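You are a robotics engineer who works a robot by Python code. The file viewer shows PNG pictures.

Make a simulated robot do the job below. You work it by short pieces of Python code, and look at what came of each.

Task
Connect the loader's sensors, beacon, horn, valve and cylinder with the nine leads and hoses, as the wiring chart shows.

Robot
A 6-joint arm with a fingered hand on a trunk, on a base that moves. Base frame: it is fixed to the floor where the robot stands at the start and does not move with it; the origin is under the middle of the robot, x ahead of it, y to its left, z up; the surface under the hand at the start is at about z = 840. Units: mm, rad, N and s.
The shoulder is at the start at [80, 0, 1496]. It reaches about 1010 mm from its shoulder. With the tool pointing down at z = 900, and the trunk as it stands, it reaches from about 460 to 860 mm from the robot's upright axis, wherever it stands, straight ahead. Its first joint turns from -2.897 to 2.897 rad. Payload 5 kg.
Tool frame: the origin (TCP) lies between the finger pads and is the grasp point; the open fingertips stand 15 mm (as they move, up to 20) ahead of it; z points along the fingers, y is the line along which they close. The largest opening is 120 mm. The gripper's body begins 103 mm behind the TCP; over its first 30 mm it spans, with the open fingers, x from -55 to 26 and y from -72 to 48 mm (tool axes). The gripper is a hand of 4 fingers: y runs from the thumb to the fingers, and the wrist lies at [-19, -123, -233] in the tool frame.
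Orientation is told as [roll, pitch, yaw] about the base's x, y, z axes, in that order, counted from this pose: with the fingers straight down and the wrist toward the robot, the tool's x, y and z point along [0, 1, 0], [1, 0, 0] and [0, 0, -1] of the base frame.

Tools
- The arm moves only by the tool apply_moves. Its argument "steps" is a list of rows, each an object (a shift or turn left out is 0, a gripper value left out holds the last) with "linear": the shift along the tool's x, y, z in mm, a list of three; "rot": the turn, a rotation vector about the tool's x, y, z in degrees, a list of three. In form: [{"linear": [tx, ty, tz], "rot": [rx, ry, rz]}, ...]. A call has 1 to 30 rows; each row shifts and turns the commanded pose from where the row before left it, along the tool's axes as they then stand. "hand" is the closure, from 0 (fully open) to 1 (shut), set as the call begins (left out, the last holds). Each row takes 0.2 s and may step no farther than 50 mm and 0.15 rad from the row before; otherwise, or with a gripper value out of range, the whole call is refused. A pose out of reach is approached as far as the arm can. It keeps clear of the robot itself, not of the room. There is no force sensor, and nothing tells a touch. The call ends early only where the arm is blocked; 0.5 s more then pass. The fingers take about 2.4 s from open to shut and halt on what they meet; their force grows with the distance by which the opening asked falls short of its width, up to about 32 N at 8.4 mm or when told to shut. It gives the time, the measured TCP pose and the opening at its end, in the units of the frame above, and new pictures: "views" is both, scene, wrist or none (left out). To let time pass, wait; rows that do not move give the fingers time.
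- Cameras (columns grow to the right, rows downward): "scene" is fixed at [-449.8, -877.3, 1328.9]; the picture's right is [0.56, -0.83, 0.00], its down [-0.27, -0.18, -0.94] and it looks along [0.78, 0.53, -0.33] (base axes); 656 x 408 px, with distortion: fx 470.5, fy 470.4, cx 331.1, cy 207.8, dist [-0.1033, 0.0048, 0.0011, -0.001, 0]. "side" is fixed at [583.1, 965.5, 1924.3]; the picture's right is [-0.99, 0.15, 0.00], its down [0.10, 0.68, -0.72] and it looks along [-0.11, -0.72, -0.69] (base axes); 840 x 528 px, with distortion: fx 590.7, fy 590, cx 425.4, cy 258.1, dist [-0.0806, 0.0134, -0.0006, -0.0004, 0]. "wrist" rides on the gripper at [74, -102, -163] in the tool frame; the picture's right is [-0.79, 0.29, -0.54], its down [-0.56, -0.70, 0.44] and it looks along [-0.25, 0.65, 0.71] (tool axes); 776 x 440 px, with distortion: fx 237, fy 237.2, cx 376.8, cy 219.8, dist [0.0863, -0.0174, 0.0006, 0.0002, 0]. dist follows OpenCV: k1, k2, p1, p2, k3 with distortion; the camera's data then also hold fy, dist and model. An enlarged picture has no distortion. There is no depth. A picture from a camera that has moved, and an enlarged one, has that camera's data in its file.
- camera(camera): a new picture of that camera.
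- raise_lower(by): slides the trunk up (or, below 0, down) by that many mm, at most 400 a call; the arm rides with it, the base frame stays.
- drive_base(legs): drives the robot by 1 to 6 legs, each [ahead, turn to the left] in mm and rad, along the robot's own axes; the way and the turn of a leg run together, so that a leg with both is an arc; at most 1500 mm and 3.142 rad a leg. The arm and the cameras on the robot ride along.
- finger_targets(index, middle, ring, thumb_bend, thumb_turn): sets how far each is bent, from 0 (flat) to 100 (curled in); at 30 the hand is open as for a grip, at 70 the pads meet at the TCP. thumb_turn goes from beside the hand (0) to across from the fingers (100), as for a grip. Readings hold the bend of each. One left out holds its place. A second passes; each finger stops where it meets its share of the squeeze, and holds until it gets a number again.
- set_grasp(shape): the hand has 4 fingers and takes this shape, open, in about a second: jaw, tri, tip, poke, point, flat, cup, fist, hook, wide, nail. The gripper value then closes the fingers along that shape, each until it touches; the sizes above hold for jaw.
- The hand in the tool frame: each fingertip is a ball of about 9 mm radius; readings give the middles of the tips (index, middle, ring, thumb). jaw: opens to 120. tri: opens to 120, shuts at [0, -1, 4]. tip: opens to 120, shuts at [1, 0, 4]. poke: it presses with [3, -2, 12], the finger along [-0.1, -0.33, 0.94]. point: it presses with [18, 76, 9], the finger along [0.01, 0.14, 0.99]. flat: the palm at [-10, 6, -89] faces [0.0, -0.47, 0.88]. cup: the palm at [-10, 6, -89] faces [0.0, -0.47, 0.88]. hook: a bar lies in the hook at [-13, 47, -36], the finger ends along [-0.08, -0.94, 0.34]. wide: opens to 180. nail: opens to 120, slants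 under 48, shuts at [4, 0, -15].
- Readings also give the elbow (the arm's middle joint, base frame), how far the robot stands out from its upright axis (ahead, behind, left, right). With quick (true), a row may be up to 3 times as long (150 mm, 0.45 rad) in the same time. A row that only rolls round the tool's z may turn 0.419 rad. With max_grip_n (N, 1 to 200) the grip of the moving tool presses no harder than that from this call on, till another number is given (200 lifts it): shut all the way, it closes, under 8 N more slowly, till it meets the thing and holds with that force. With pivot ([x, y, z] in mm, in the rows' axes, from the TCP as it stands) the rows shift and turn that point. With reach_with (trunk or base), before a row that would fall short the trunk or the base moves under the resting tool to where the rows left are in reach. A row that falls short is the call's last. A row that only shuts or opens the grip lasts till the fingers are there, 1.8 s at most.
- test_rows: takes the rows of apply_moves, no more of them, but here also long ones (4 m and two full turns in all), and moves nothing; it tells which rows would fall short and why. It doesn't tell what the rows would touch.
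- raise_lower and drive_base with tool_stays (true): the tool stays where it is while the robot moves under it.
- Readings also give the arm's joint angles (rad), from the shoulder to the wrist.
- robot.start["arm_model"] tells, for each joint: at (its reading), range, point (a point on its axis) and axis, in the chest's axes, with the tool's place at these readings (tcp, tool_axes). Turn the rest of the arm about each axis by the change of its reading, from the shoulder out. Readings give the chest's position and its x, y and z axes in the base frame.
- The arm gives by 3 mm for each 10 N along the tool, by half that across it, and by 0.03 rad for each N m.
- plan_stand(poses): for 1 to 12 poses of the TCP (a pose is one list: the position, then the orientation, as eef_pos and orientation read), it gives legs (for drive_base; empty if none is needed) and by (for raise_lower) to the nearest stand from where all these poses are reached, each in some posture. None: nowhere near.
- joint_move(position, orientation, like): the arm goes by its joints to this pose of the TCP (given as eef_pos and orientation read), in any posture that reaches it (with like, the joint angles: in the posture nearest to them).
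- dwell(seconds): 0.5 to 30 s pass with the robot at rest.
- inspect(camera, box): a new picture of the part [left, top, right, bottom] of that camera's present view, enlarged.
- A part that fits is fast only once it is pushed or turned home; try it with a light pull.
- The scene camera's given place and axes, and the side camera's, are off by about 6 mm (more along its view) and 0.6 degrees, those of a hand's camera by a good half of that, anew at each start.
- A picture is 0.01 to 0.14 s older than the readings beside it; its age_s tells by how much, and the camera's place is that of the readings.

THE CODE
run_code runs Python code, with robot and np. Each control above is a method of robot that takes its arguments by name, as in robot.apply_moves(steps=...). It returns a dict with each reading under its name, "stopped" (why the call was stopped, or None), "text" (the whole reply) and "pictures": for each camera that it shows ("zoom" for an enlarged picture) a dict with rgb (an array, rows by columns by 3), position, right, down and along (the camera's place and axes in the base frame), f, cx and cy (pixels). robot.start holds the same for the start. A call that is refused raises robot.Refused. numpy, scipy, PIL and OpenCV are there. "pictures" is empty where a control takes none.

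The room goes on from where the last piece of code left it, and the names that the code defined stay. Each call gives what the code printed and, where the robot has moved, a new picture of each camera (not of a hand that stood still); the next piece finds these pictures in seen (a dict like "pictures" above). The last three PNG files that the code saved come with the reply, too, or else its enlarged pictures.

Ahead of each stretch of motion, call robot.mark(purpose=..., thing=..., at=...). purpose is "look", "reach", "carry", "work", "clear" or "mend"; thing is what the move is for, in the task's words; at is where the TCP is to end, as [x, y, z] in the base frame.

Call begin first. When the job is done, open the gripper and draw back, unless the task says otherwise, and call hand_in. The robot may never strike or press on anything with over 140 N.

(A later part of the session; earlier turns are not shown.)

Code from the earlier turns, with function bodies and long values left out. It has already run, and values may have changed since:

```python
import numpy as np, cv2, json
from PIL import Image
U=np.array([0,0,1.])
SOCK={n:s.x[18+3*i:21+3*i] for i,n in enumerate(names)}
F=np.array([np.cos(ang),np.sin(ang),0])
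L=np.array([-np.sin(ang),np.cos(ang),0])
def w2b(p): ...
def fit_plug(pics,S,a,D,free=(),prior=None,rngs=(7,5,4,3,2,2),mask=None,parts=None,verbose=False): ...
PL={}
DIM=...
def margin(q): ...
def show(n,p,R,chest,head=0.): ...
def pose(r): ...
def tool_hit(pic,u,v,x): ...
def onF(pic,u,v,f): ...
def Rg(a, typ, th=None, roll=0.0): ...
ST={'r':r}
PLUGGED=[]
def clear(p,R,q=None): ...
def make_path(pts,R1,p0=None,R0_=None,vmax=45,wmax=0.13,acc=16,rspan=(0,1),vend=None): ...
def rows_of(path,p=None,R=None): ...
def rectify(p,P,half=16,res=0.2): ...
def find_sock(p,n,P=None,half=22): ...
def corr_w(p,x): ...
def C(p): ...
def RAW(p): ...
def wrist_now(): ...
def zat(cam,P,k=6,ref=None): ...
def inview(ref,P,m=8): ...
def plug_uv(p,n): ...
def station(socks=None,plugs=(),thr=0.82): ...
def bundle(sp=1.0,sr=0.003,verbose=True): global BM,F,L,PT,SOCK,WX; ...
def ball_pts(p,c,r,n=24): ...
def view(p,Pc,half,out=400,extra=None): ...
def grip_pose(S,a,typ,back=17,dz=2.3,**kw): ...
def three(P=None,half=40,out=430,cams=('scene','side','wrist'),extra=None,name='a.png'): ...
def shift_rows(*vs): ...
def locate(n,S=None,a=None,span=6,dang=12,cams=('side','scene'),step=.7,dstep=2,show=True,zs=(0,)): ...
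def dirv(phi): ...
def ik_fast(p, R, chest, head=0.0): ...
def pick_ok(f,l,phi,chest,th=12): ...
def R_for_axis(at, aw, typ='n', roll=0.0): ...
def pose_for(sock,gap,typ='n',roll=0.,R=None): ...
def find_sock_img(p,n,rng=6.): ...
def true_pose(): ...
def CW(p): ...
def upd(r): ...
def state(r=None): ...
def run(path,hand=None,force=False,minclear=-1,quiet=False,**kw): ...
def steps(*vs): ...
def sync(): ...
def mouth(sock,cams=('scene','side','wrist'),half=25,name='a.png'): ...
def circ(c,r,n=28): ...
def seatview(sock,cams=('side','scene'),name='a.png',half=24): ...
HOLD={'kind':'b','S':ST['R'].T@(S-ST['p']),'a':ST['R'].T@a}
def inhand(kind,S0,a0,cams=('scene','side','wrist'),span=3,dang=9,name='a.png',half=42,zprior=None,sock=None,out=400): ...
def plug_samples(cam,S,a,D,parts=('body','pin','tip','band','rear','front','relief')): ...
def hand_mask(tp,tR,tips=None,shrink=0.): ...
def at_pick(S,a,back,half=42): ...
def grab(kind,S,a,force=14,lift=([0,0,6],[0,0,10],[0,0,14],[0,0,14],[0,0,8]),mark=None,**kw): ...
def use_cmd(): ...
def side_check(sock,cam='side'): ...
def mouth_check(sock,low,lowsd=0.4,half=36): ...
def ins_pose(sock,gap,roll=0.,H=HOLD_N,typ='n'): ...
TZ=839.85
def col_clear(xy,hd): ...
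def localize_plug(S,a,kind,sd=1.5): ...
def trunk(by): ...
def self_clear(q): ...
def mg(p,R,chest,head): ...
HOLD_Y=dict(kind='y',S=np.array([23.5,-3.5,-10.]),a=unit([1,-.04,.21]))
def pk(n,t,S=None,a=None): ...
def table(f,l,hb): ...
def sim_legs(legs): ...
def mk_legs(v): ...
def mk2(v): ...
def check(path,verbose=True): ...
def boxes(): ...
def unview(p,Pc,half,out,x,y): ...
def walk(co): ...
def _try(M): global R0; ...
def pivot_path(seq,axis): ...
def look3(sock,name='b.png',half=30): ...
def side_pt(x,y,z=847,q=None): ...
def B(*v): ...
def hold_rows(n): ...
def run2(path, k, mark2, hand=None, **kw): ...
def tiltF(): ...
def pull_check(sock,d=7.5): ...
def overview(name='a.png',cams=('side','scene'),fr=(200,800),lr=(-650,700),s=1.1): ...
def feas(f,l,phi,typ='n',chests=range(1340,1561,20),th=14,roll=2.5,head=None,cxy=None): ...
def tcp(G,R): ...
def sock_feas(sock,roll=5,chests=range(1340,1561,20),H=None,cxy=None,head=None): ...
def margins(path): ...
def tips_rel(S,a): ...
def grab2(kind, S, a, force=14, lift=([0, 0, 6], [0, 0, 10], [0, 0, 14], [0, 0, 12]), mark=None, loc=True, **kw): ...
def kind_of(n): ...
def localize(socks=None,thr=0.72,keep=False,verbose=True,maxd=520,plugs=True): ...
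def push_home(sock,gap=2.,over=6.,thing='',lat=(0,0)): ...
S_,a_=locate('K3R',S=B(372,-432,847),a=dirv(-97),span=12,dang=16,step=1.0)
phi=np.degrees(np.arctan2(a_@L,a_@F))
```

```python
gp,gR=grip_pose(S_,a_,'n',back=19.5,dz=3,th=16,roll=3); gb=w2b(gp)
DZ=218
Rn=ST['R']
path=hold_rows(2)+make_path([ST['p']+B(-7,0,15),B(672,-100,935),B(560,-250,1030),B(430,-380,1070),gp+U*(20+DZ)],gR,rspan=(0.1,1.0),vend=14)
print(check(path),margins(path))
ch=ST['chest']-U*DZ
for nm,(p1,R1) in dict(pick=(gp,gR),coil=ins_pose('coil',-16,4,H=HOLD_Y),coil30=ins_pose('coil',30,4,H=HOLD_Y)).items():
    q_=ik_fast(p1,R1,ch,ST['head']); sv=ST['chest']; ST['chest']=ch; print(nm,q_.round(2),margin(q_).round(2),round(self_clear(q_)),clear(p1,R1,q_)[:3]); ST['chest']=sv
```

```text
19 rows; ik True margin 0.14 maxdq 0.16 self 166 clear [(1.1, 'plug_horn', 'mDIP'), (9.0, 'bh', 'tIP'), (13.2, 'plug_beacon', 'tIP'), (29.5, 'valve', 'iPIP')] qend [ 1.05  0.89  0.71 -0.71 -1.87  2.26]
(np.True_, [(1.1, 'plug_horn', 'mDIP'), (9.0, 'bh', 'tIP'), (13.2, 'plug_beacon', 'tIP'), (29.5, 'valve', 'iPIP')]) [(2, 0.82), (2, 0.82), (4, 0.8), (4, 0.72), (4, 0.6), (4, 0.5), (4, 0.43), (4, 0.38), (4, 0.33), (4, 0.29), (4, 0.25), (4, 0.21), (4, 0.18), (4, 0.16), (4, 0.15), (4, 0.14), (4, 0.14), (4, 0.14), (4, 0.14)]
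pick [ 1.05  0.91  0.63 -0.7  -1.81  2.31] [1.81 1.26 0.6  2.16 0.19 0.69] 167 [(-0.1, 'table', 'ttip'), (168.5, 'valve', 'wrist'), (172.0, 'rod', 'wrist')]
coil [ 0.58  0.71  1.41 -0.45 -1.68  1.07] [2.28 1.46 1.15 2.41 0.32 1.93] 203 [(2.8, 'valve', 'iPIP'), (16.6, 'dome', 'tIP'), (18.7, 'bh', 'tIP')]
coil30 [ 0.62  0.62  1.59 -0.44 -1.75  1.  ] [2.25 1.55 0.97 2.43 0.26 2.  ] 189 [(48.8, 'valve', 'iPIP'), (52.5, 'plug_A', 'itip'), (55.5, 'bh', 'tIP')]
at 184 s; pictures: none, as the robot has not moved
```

```python
robot.mark(purpose='clear',thing='black lead plug in ALARM HORN',at=B(672,-100,935).tolist())
path=hold_rows(2)+make_path([ST['p']+B(-6,0,16),B(672,-100,935),B(560,-250,1030),B(430,-380,1070),gp+U*(22+DZ)],gR,rspan=(0.1,1.0),vend=14)
run(path[:5],hand=0.81,max_grip_n=14,quiet=True)
robot.mark(purpose='reach',thing='right plug of the black lead for VALVE COIL',at=gp.tolist())
run(path[5:],hand=0.79,quiet=True)
trunk(-DZ)
def prepick(n,kind,socks=True):
    S,a=PL[n]; ob={}
    if socks: Z_,ob=localize(thr=0.7)
    if len(ob)>=2:
        q=CW(C(zat('wrist',S,k=4.5))); tp,tR=true_pose(); mk=hand_mask(tp,tR); D=DIM[kind]
        S2,a2,d,info=fit_plug([q],S,a,D,rngs=(4,3,2,1.5),mask=mk,prior=lambda s,b:np.r_[(s[2]-TZ-7)/0.4,(s-S)/3,b[2]/0.04])
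        print('plug by wrist off',w2b(S2-S).round(2),'dir %.1f'%np.degrees(np.arctan2(a2@L,a2@F)),'rms',info['rms'].round(2),info['n'])
        P,N,tg=plug_samples(q,S2,a2,D); im=view(q,S2,42,400,P[mk(q,P)]); ST['plugw']=(S2,a2)
    else: im=localize_plug(S,a,kind)
    tp,tR=true_pose(); print('true-cmd',w2b(tp-ST['p']).round(2)); ft=tips_rel(S,a); ims=[im]
    for c in ('scene','side'):
        q=C(zat(c,S)); P,N,tg=plug_samples(q,S,a,DIM[kind]); ims.append(view(q,S-a*15+U*10,45,400,np.vstack([ball_pts(q,f_,9) for f_ in ft]+[P[::2]])))
    Image.fromarray(np.hstack(ims)).save('a.png')
prepick('K3R','k',socks=False)
```

```text
t 186.1 cmd b [ 662.7 -105.   945.5] read-cmd [-0.5 -2.3 -0.3] [-0.08 -0.13 -0.03] open 23.9 tips [3.8, 21.0, -14.7] [2.7, -21.1, -16.6] chest 1534.4 tilt [0.0003, -0.0003] stopped None
t 189.4 cmd b [ 370.4 -409.3 1073.6] read-cmd [ 2.1  0.5 -0.8] [-0.04 -0.54  0.16] open 25.5 tips [4.1, 22.0, -13.6] [3.2, -22.5, -17.2] chest 1532.8 tilt [-0.0001, -0.0003] stopped None
t 192.6 cmd b [ 370.4 -409.3  855.6] read-cmd [0.7 0.4 1. ] [-0.04 -0.54  0.16] open 25.5 tips [4.1, 22.0, -13.6] [3.2, -22.5, -17.2] chest 1316.0 tilt [-0.0002, 0.0] stopped None
plug seen off by [ 0.51 -0.55  0.16] rms 0.81 [47]
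true-cmd [0.65 0.72 0.22]
tips rel plug (back,left,up): [[19.6, -23.2, 24.4], [21.6, 21.4, 25.7]]
at 193 s; pictures: scene, wrist, side, a.png
```

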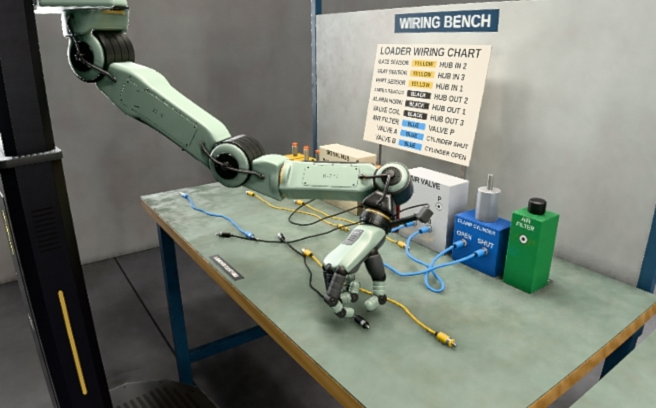

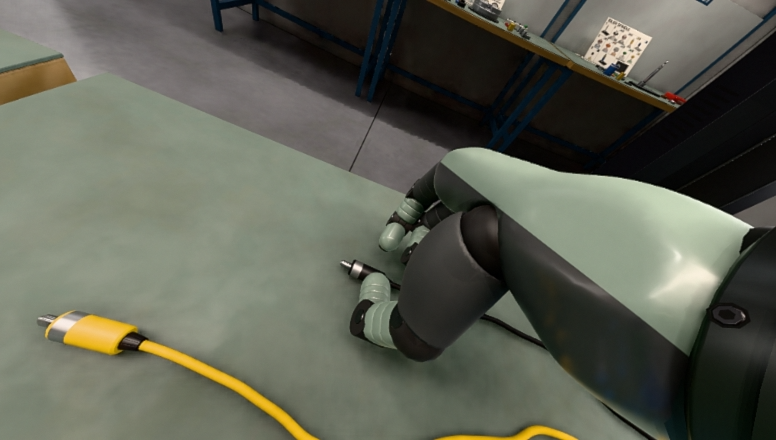

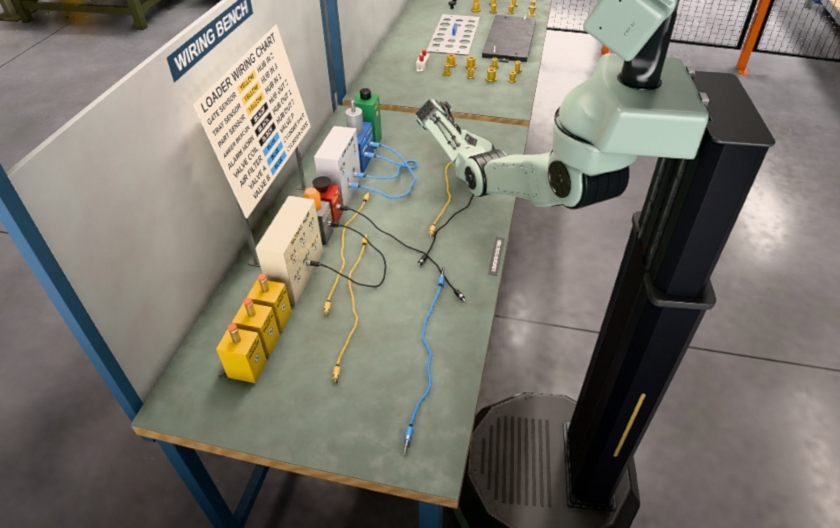

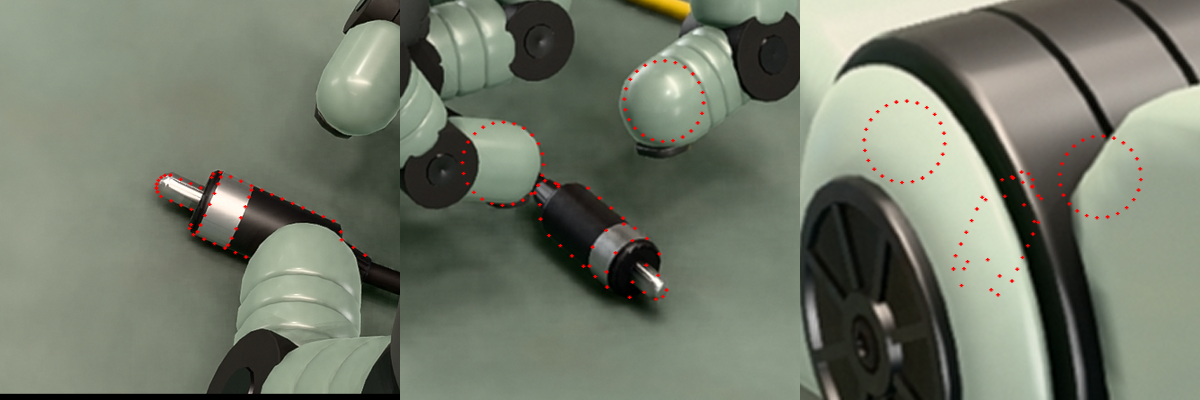

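```python
sync()
gp,gR=grip_pose(S_,a_,'n',back=19.8,dz=3.2,th=16,roll=3)
run(make_path([gp+U*8,gp],gR,acc=10,vend=6),minclear=-3,quiet=True)
ok=grab2('k',S_,a_,14,mark=dict(purpose='carry',thing='black lead plug to VALVE COIL',at=(SOCK['coil']-F*20).tolist()),loc=False,cams=('scene','wrist'),zprior=(3.2,1.2))
if ok:
    p_,R_=pose_for('coil',26,'n',4)
    path=make_path([B(420,-375,935),B(520,-280,985),B(610,-195,975),p_-F*16+U*5,p_],R_,rspan=(0.05,0.85),vend=8,vmax=40)
    print(check(path),margins(path))
```

```text
true-cmd [0.65 0.72 0.22] [-0.17 -0.51  0.22]
t 193.8 cmd b [ 370.4 -409.   833.8] read-cmd [ 1.4 -0.5  1.7] [-0.14  0.22  0.17] open 25.4 tips [4.1, 22.0, -13.6] [2.6, -22.1, -16.5] chest 1316.0 tilt [0.0, 0.0001] stopped None
t 195.9 cmd b [ 370.4 -409.   833.8] read-cmd [-0.7 -0.4  0.9] [-0.14  0.22  0.17] open 7.7 tips [5.0, 11.7, -15.1] [3.5, -15.6, -16.8] chest 1315.9 tilt [0.0, 0.0] stopped None
t 197.2 cmd b [ 370.4 -409.   875.8] read-cmd [ 1.2 -1.9  0. ] [-0.14  0.22  0.17] open 7.1 tips [4.7, 11.2, -14.0] [3.5, -15.6, -16.8] chest 1315.9 tilt [0.0, -0.0002] stopped None
in hand: back 20.3 low 3.87 y -1.98 theta 15.6 yaw -3.5 rms 0.79 ['scene', 'wrist'] [33, 48] sd [0.04 0.04 0.06] [0.16 0.2 ]
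18 rows; ik True margin -0.01 maxdq 0.17 self 168 clear [(47.5, 'valve', 'iDIP'), (51.5, 'table', 'ttip'), (52.2, 'bh', 'tIP'), (53.7, 'plug_A', 'itip')] qend [ 0.62  0.6   1.61 -0.42 -1.72  1.06]
(np.False_, [(47.5, 'valve', 'iDIP'), (51.5, 'table', 'ttip'), (52.2, 'bh', 'tIP'), (53.7, 'plug_A', 'itip')]) [(4, 0.07), (4, 0.02), (4, -0.01), (4, -0.01), (4, -0.01), (4, 0.0), (4, 0.02), (4, 0.03), (4, 0.05), (4, 0.08), (4, 0.1), (4, 0.13), (4, 0.16), (4, 0.19), (4, 0.23), (4, 0.26), (4, 0.28), (4, 0.29)]
at 197 s; pictures: scene, wrist, side, a.png
```

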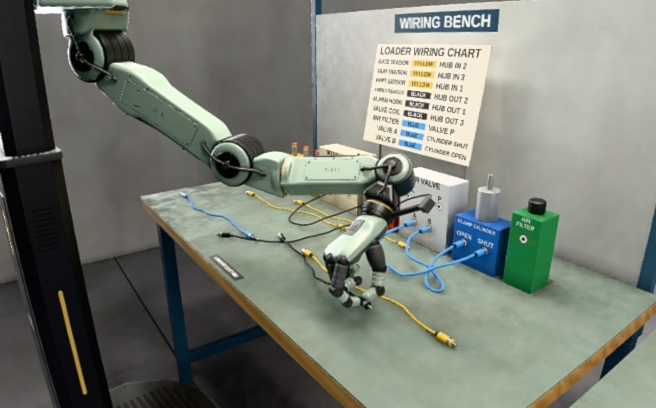

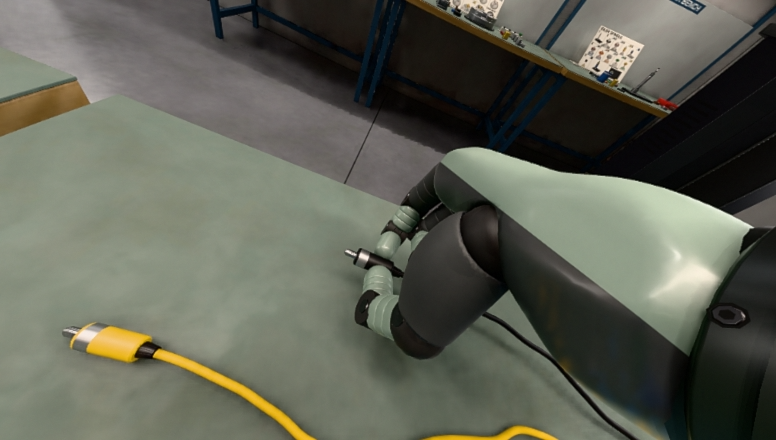

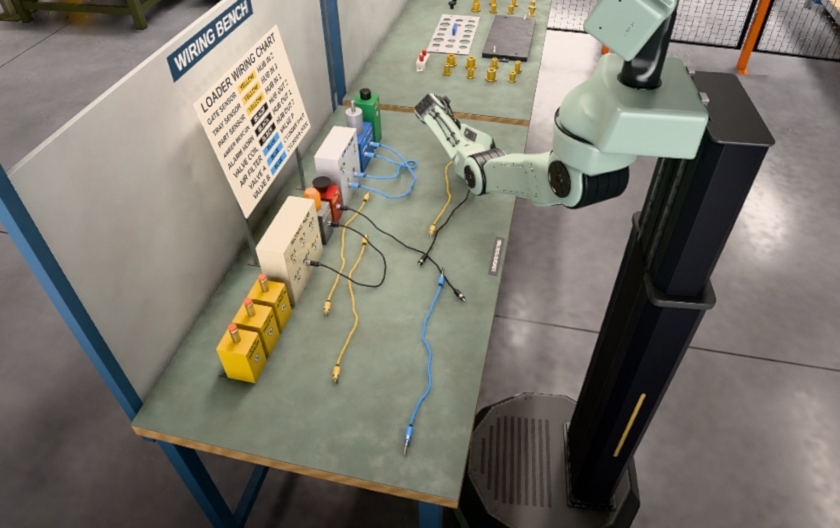

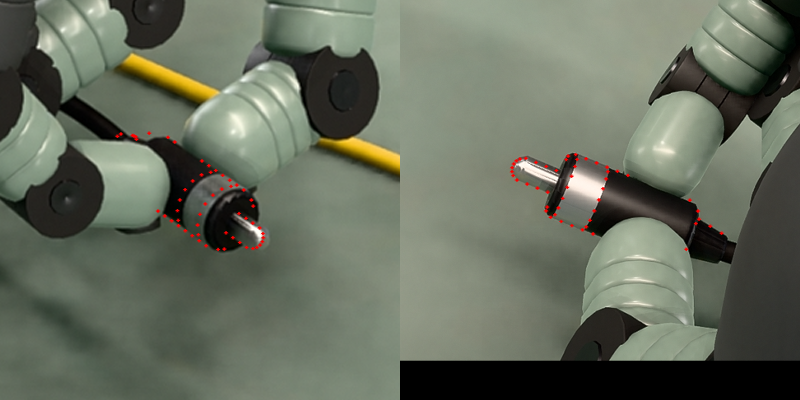

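```python
trunk(115)
path=make_path([B(440,-360,995),B(530,-270,995),B(610,-195,975),p_-F*16+U*5,p_],R_,rspan=(0.0,0.85),vend=8,vmax=40)
print(margins(path))
run(path,max_grip_n=22)
St_,at_=mouth_check('coil',3.8)
```

```text
t 199.1 cmd b [ 370.4 -409.   990.8] read-cmd [ 0.3 -1.9 -1.2] [-0.07  0.33  0.05] open 7.1 tips [5.4, 11.3, -15.0] [3.3, -16.5, -17.0] chest 1430.8 tilt [0.0, -0.0004] stopped None
[(4, 0.08), (4, 0.07), (4, 0.08), (4, 0.1), (4, 0.12), (4, 0.15), (4, 0.18), (4, 0.21), (4, 0.24), (4, 0.28), (4, 0.32), (4, 0.36), (4, 0.4), (4, 0.45), (4, 0.49), (4, 0.51), (4, 0.53), (4, 0.54)]
18 rows; ik True margin 0.07 maxdq 0.12 self 157 clear [(47.5, 'valve', 'iDIP'), (52.2, 'bh', 'tIP'), (53.7, 'plug_A', 'itip'), (88.5, 'plug_B', 'iDIP')] qend [ 0.61  0.49  1.45 -0.42 -1.47  1.17]
t 203.2 cmd b [ 667.1 -170.   947.4] read-cmd [ 1.6 -0.5 -1.3] [ 0.04  0.42 -0.25] open 4.9 tips [5.4, 11.2, -14.5] [2.6, -15.0, -16.6] chest 1430.8 tilt [0.0001, -0.0002] stopped None
loc dev b [-0.62 -0.6  -0.72] [ 0.   -0.09 -0.01] {'coil': (0.69, 0.8)} plugs {'horn': (0.79, 1.22), 'A': (0.51, 0.5), 'B': (0.44, 1.02)} missed ['P']
true-cmd [ 0.2  -1.96 -2.95]
in hand: back 21.4 low 4.03 y -3.36 theta 18.9 yaw -0.2 rms 0.87 ['wrist'] [51] sd [0.14 0.17 0.41] [0.32 0.64]
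  tip-socket b [-24.86  -2.39  -5.11] shoulder [-34.62  -1.82  -4.45] axis L -3.3 U -3.9 deg
  scene tip-socket [-26.1   -1.67  -6.16] shift [-1.24  0.74 -1.02] rms 0.53 [5]
  side tip-socket [-24.93  -2.37  -5.17] shift [-0.07  0.15 -0.23] rms 0.56 [21]
at 204 s; pictures: scene, wrist, side, a.png
```

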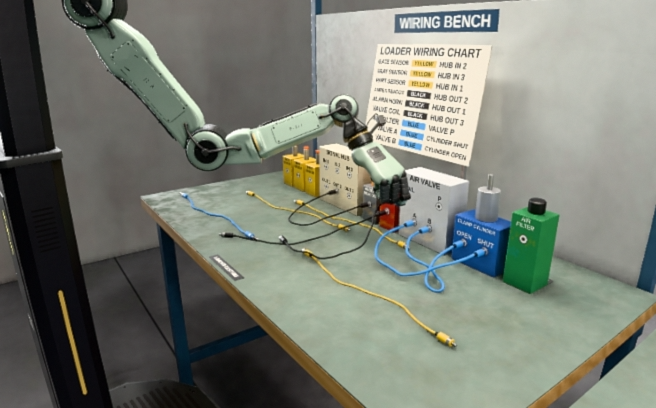

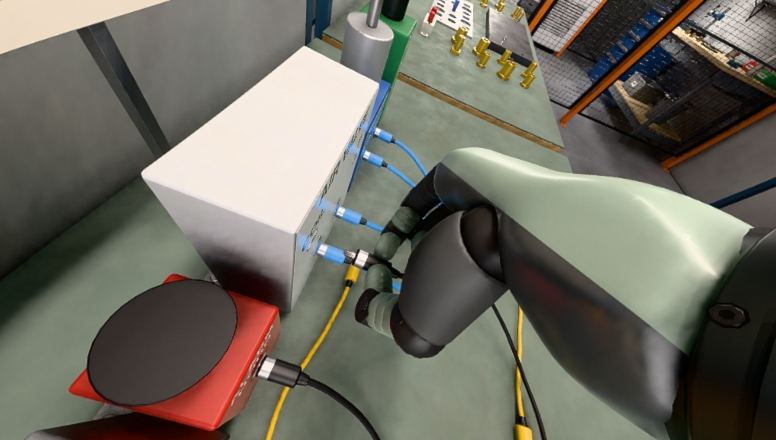

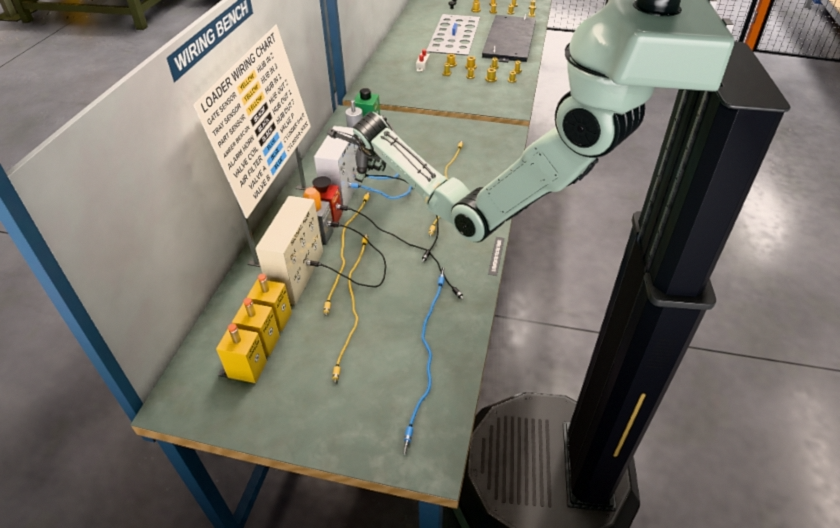

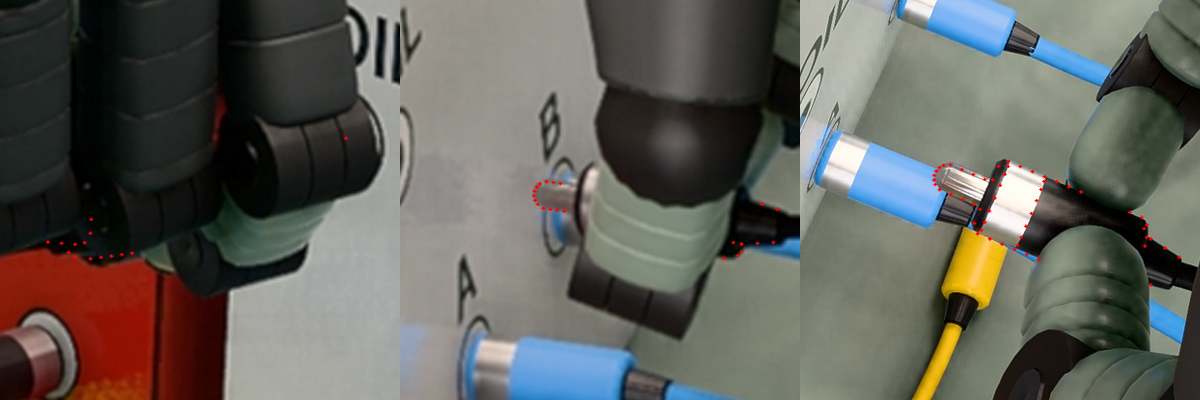

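```python
HOLD['S'],HOLD['a']=St_,at_
sync()
p_,R_=pose_for('coil',2.5,'n',4); p_=p_+U*0.2
print(check([(p_+F*12,R_)]))
run(make_path([p_-F*8,p_],R_,acc=10,vend=5),quiet=True)
St_,at_=mouth_check('coil',4.0,half=28)
```

```text
true-cmd [ 0.2  -1.96 -2.95] [ 0.09  0.27 -0.29]
1 rows; ik True margin 0.65 maxdq 0.10 self 177 clear [(11.1, 'valve', 'iDIP'), (26.3, 'dome', 'tIP'), (26.6, 'bh', 'tIP')] qend [ 0.61  0.53  1.37 -0.38 -1.36  1.18]
(np.True_, [(11.1, 'valve', 'iDIP'), (26.3, 'dome', 'tIP'), (26.6, 'bh', 'tIP')])
t 204.7 cmd b [ 690.5 -171.4  947.7] read-cmd [0.6 1.1 1.5] [-0.22  0.01 -0.21] open 4.9 tips [5.4, 11.2, -14.5] [2.6, -15.0, -16.6] chest 1430.8 tilt [0.0001, -0.0002] stopped None
loc dev b [ 0.65 -0.61  0.41] [-0.01 -0.01 -0.01] {} plugs {'horn': (0.82, 0.21), 'A': (0.47, 0.43), 'B': (0.26, 0.18)} missed ['coil']
true-cmd [ 2.04 -0.16  0.42]
in hand: back 21.0 low 4.17 y -3.27 theta 18.5 yaw -0.3 rms 0.82 ['wrist'] [51] sd [0.1  0.18 0.38] [0.31 0.58]
  tip-socket b [-0.79 -0.19  0.69] shoulder [-10.59  -0.18   0.62] axis L -0.1 U 0.4 deg
  scene tip-socket [-0.93 -0.21  0.34] shift [-0.14 -0.02 -0.36] rms 0.07 [1]
  side tip-socket [-1.66 -0.06  0.1 ] shift [-0.87  0.19 -0.72] rms 0.58 [25]
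at 205 s; pictures: scene, wrist, side, a.png
```

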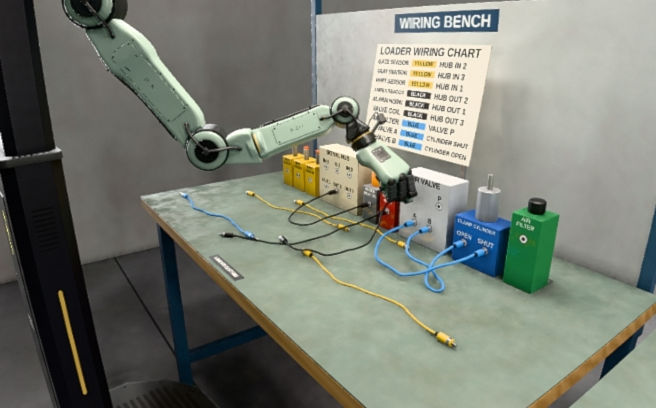

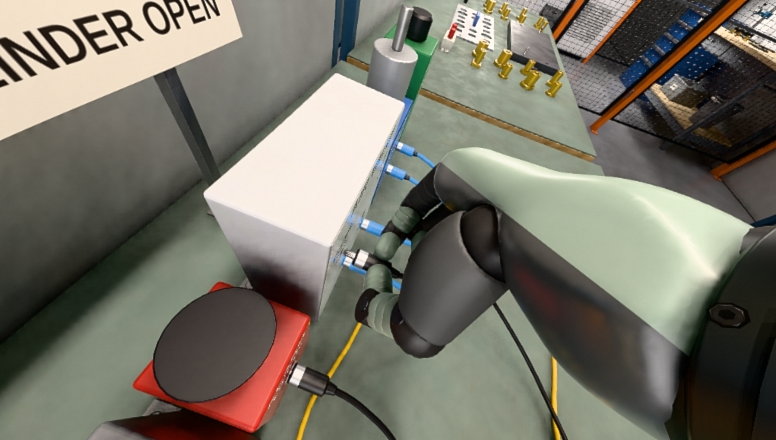

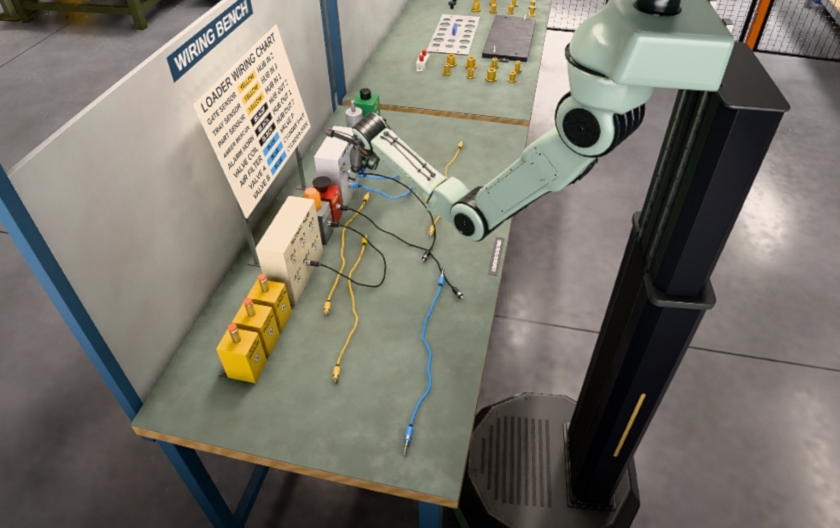

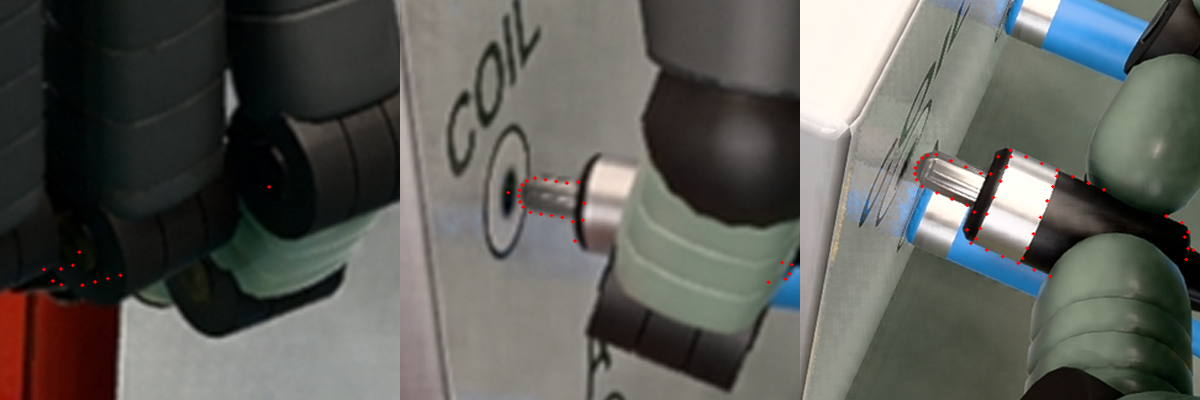

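```python
push_home('coil',1.5,8.,'black lead plug into VALVE COIL',lat=(0.1,-0.2))
```

```text
t 206.0 cmd b [ 695.8 -171.3  947.5] read-cmd [0.8 0.5 1.9] [-0.22  0.12 -0.2 ] open 4.7 tips [5.4, 11.2, -14.5] [2.6, -15.0, -16.6] chest 1430.8 tilt [-0.0002, -0.0001] stopped None
tilt change -0.0003 finger change 0.0
t 207.1 cmd b [ 710.  -171.3  947.5] read-cmd [-2.4  1.3  1.5] [-0.33  0.18  0.15] open 4.3 tips [4.2, 10.3, -13.4] [0.8, -14.2, -17.1] chest 1432.8 tilt [-0.0011, 0.0006] stopped None
tilt change -0.0014
at 207 s; pictures: scene, wrist, side, b.png
```

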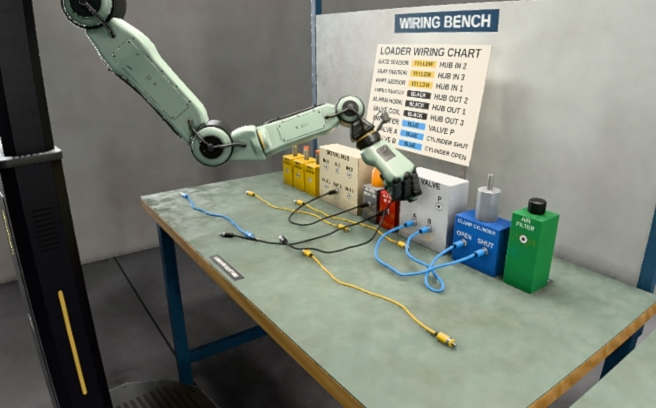

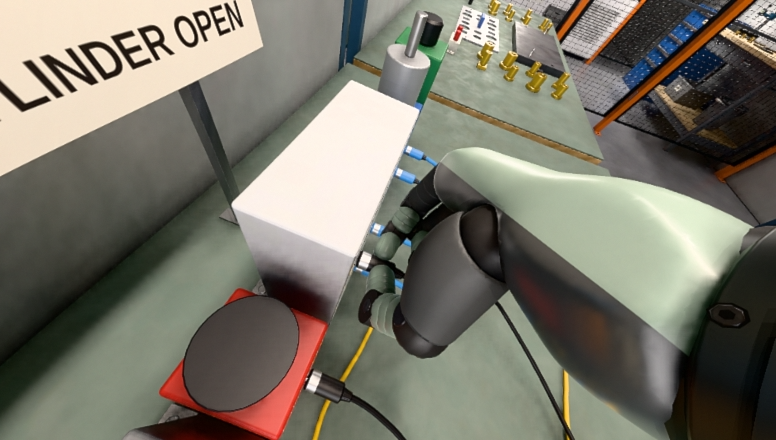

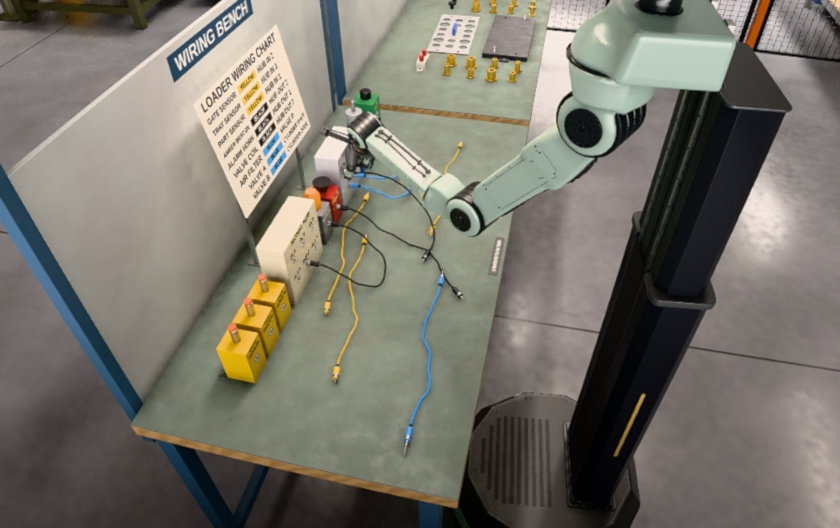

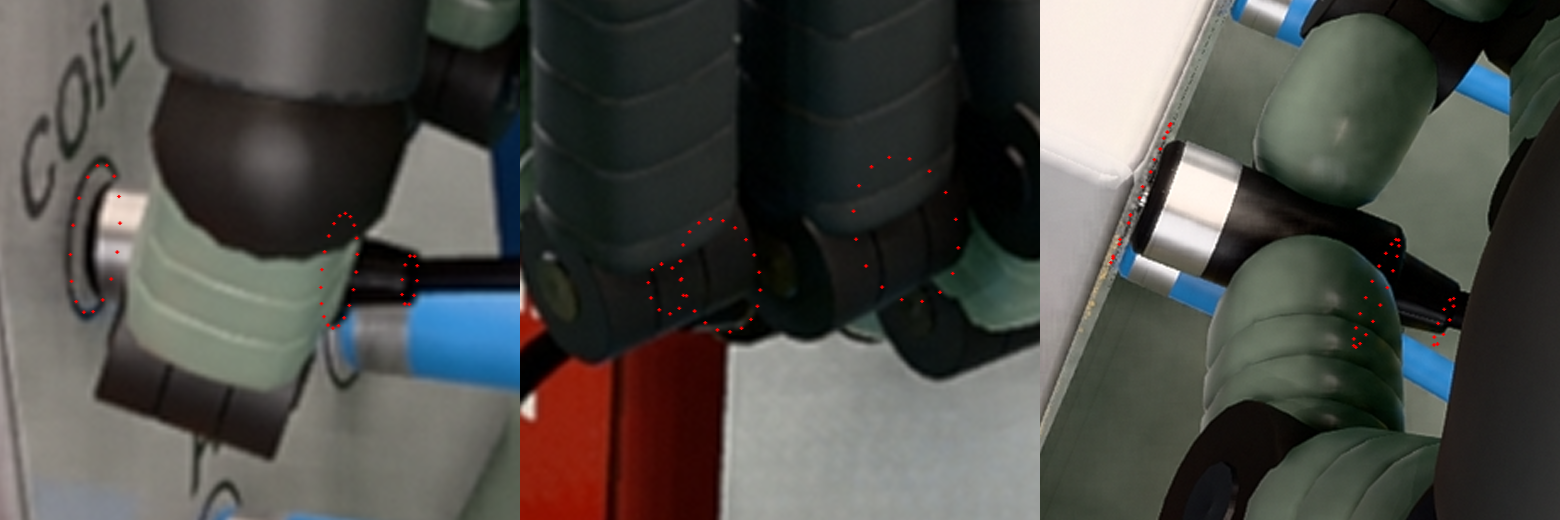

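```python
run(steps([1.3,0,-0.4],[1.2,0,-0.3]),quiet=True,minclear=-8); print('tilt change',round(tiltF()-ST['t0'],4)); look3('coil')
```

```text
t 207.9 cmd b [ 712.5 -171.3  946.8] read-cmd [-4.7  1.2  2. ] [-0.22  0.18  0.15] open 4.3 tips [4.2, 10.3, -13.4] [0.8, -14.2, -17.1] chest 1433.0 tilt [-0.002, 0.0012] stopped None
tilt change -0.0025
at 208 s; pictures: scene, wrist, side, b.png
```

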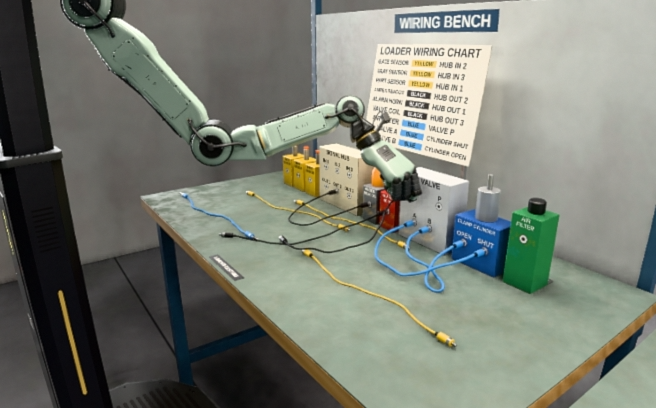

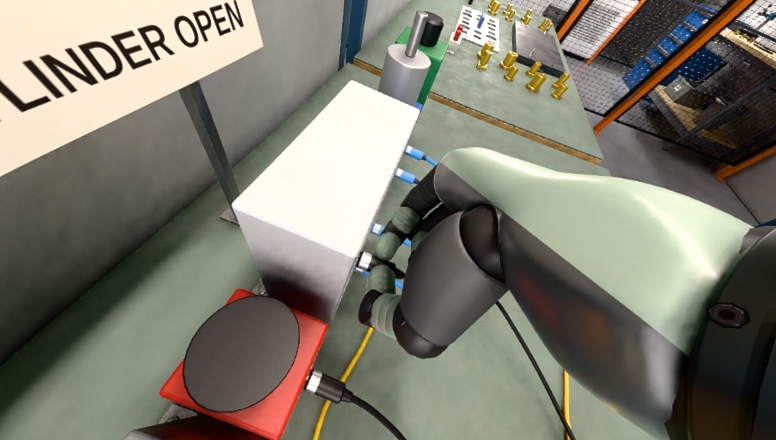

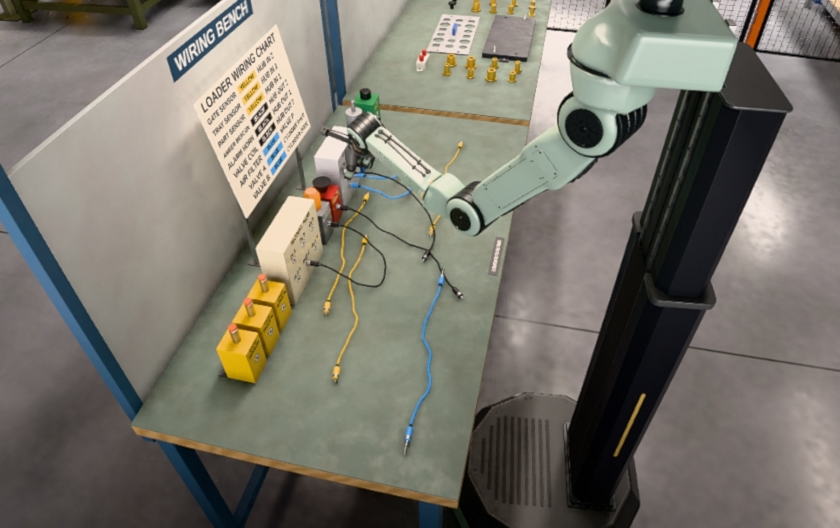

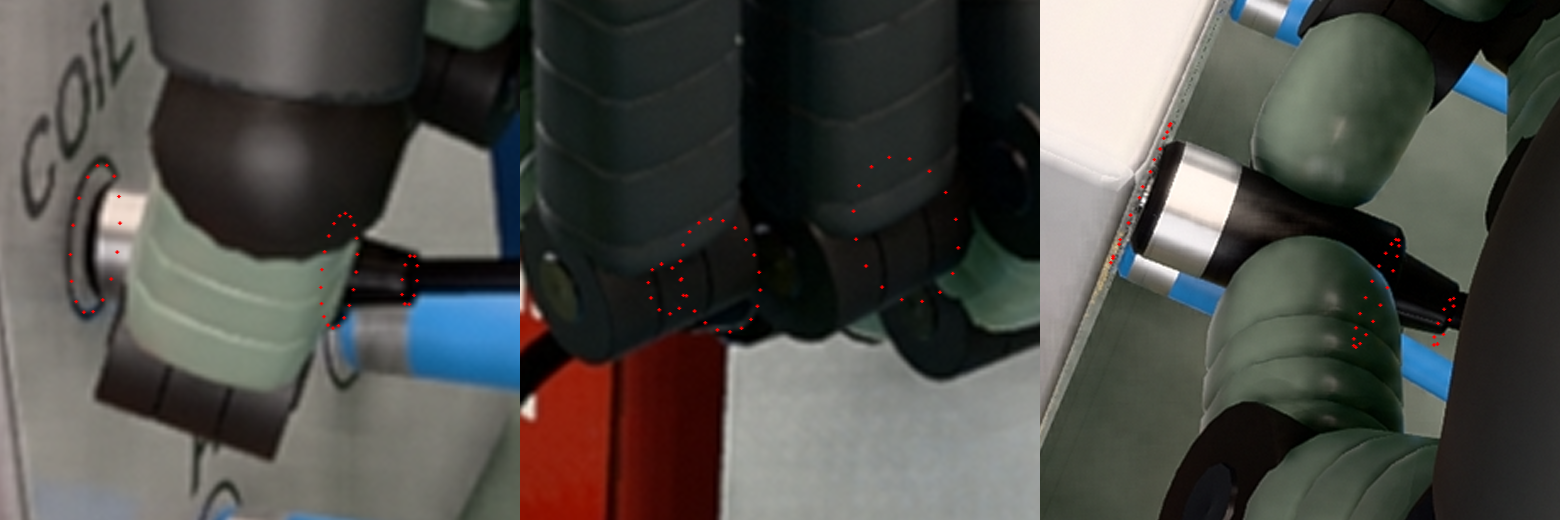

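```python
pull_check('coil',8.5)
```

```text
t 208.7 cmd b [ 704.  -171.3  946.8] read-cmd [1.7 0.5 2.8] [-0.28  0.01  0.31] open 4.3 tips [4.2, 10.3, -13.4] [3.1, -14.8, -16.7] chest 1432.7 tilt [-0.0004, 0.0001] stopped None
tilt change -0.0006
at 209 s; pictures: scene, wrist, side, b.png
```

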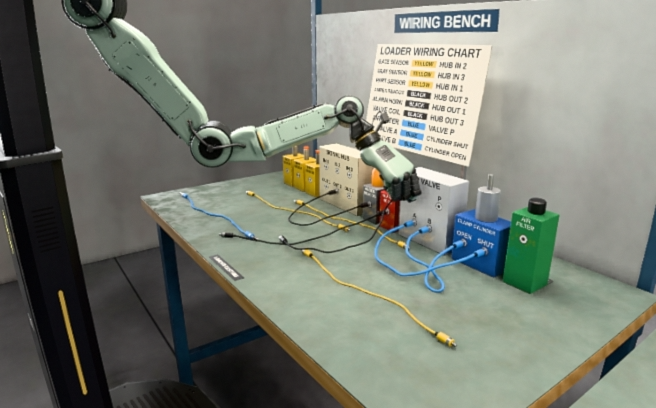

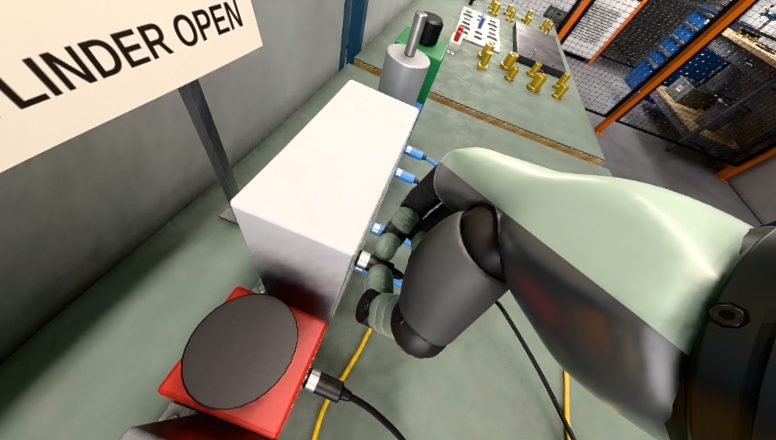

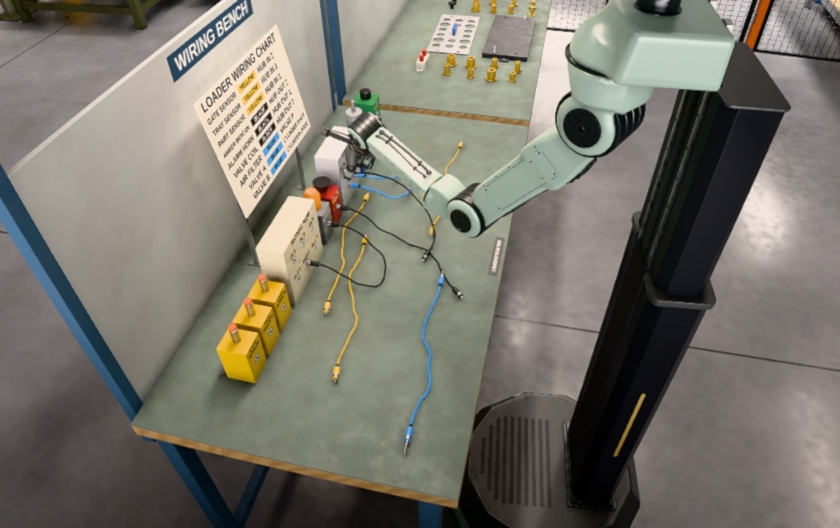

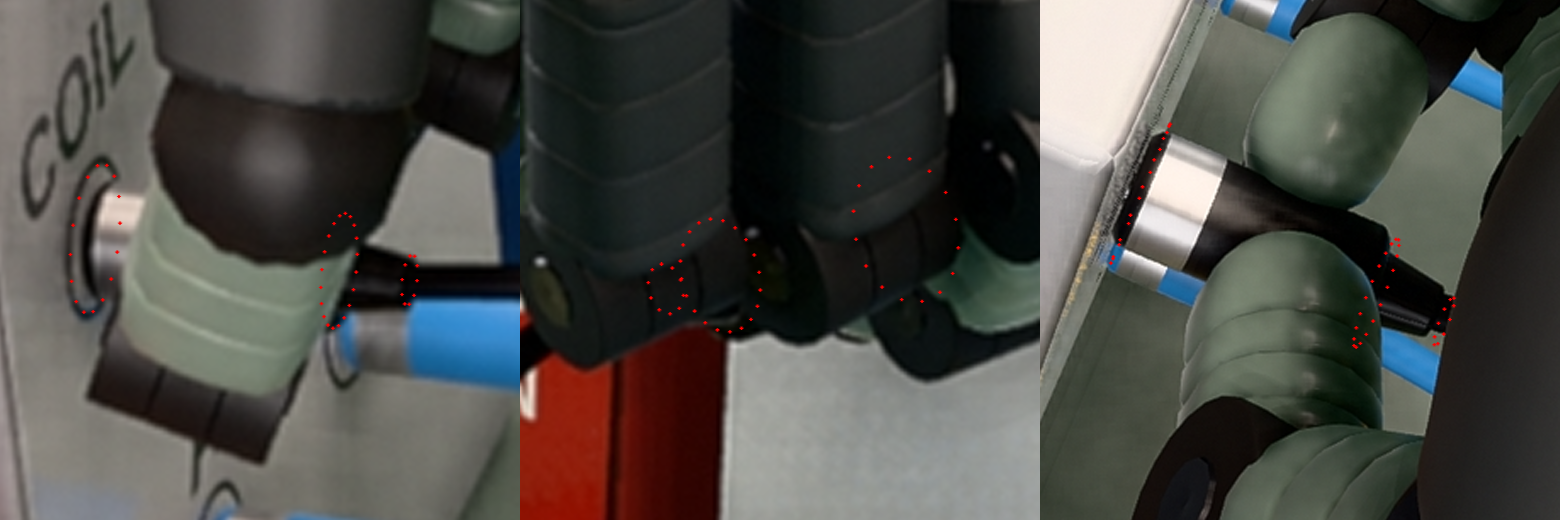

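```python
pull_check('coil',3.5)
overview(name='a.png',lr=(-500,600),s=1.0)
```

```text
t 209.9 cmd b [ 700.5 -171.3  946.8] read-cmd [3.4 1.3 1.5] [-0.33  0.01  0.2 ] open 3.8 tips [4.2, 10.3, -13.4] [5.1, -16.1, -15.6] chest 1432.9 tilt [0.0004, -0.0001] stopped None
tilt change 0.0002
at 210 s; pictures: scene, wrist, side, b.png, a.png
```

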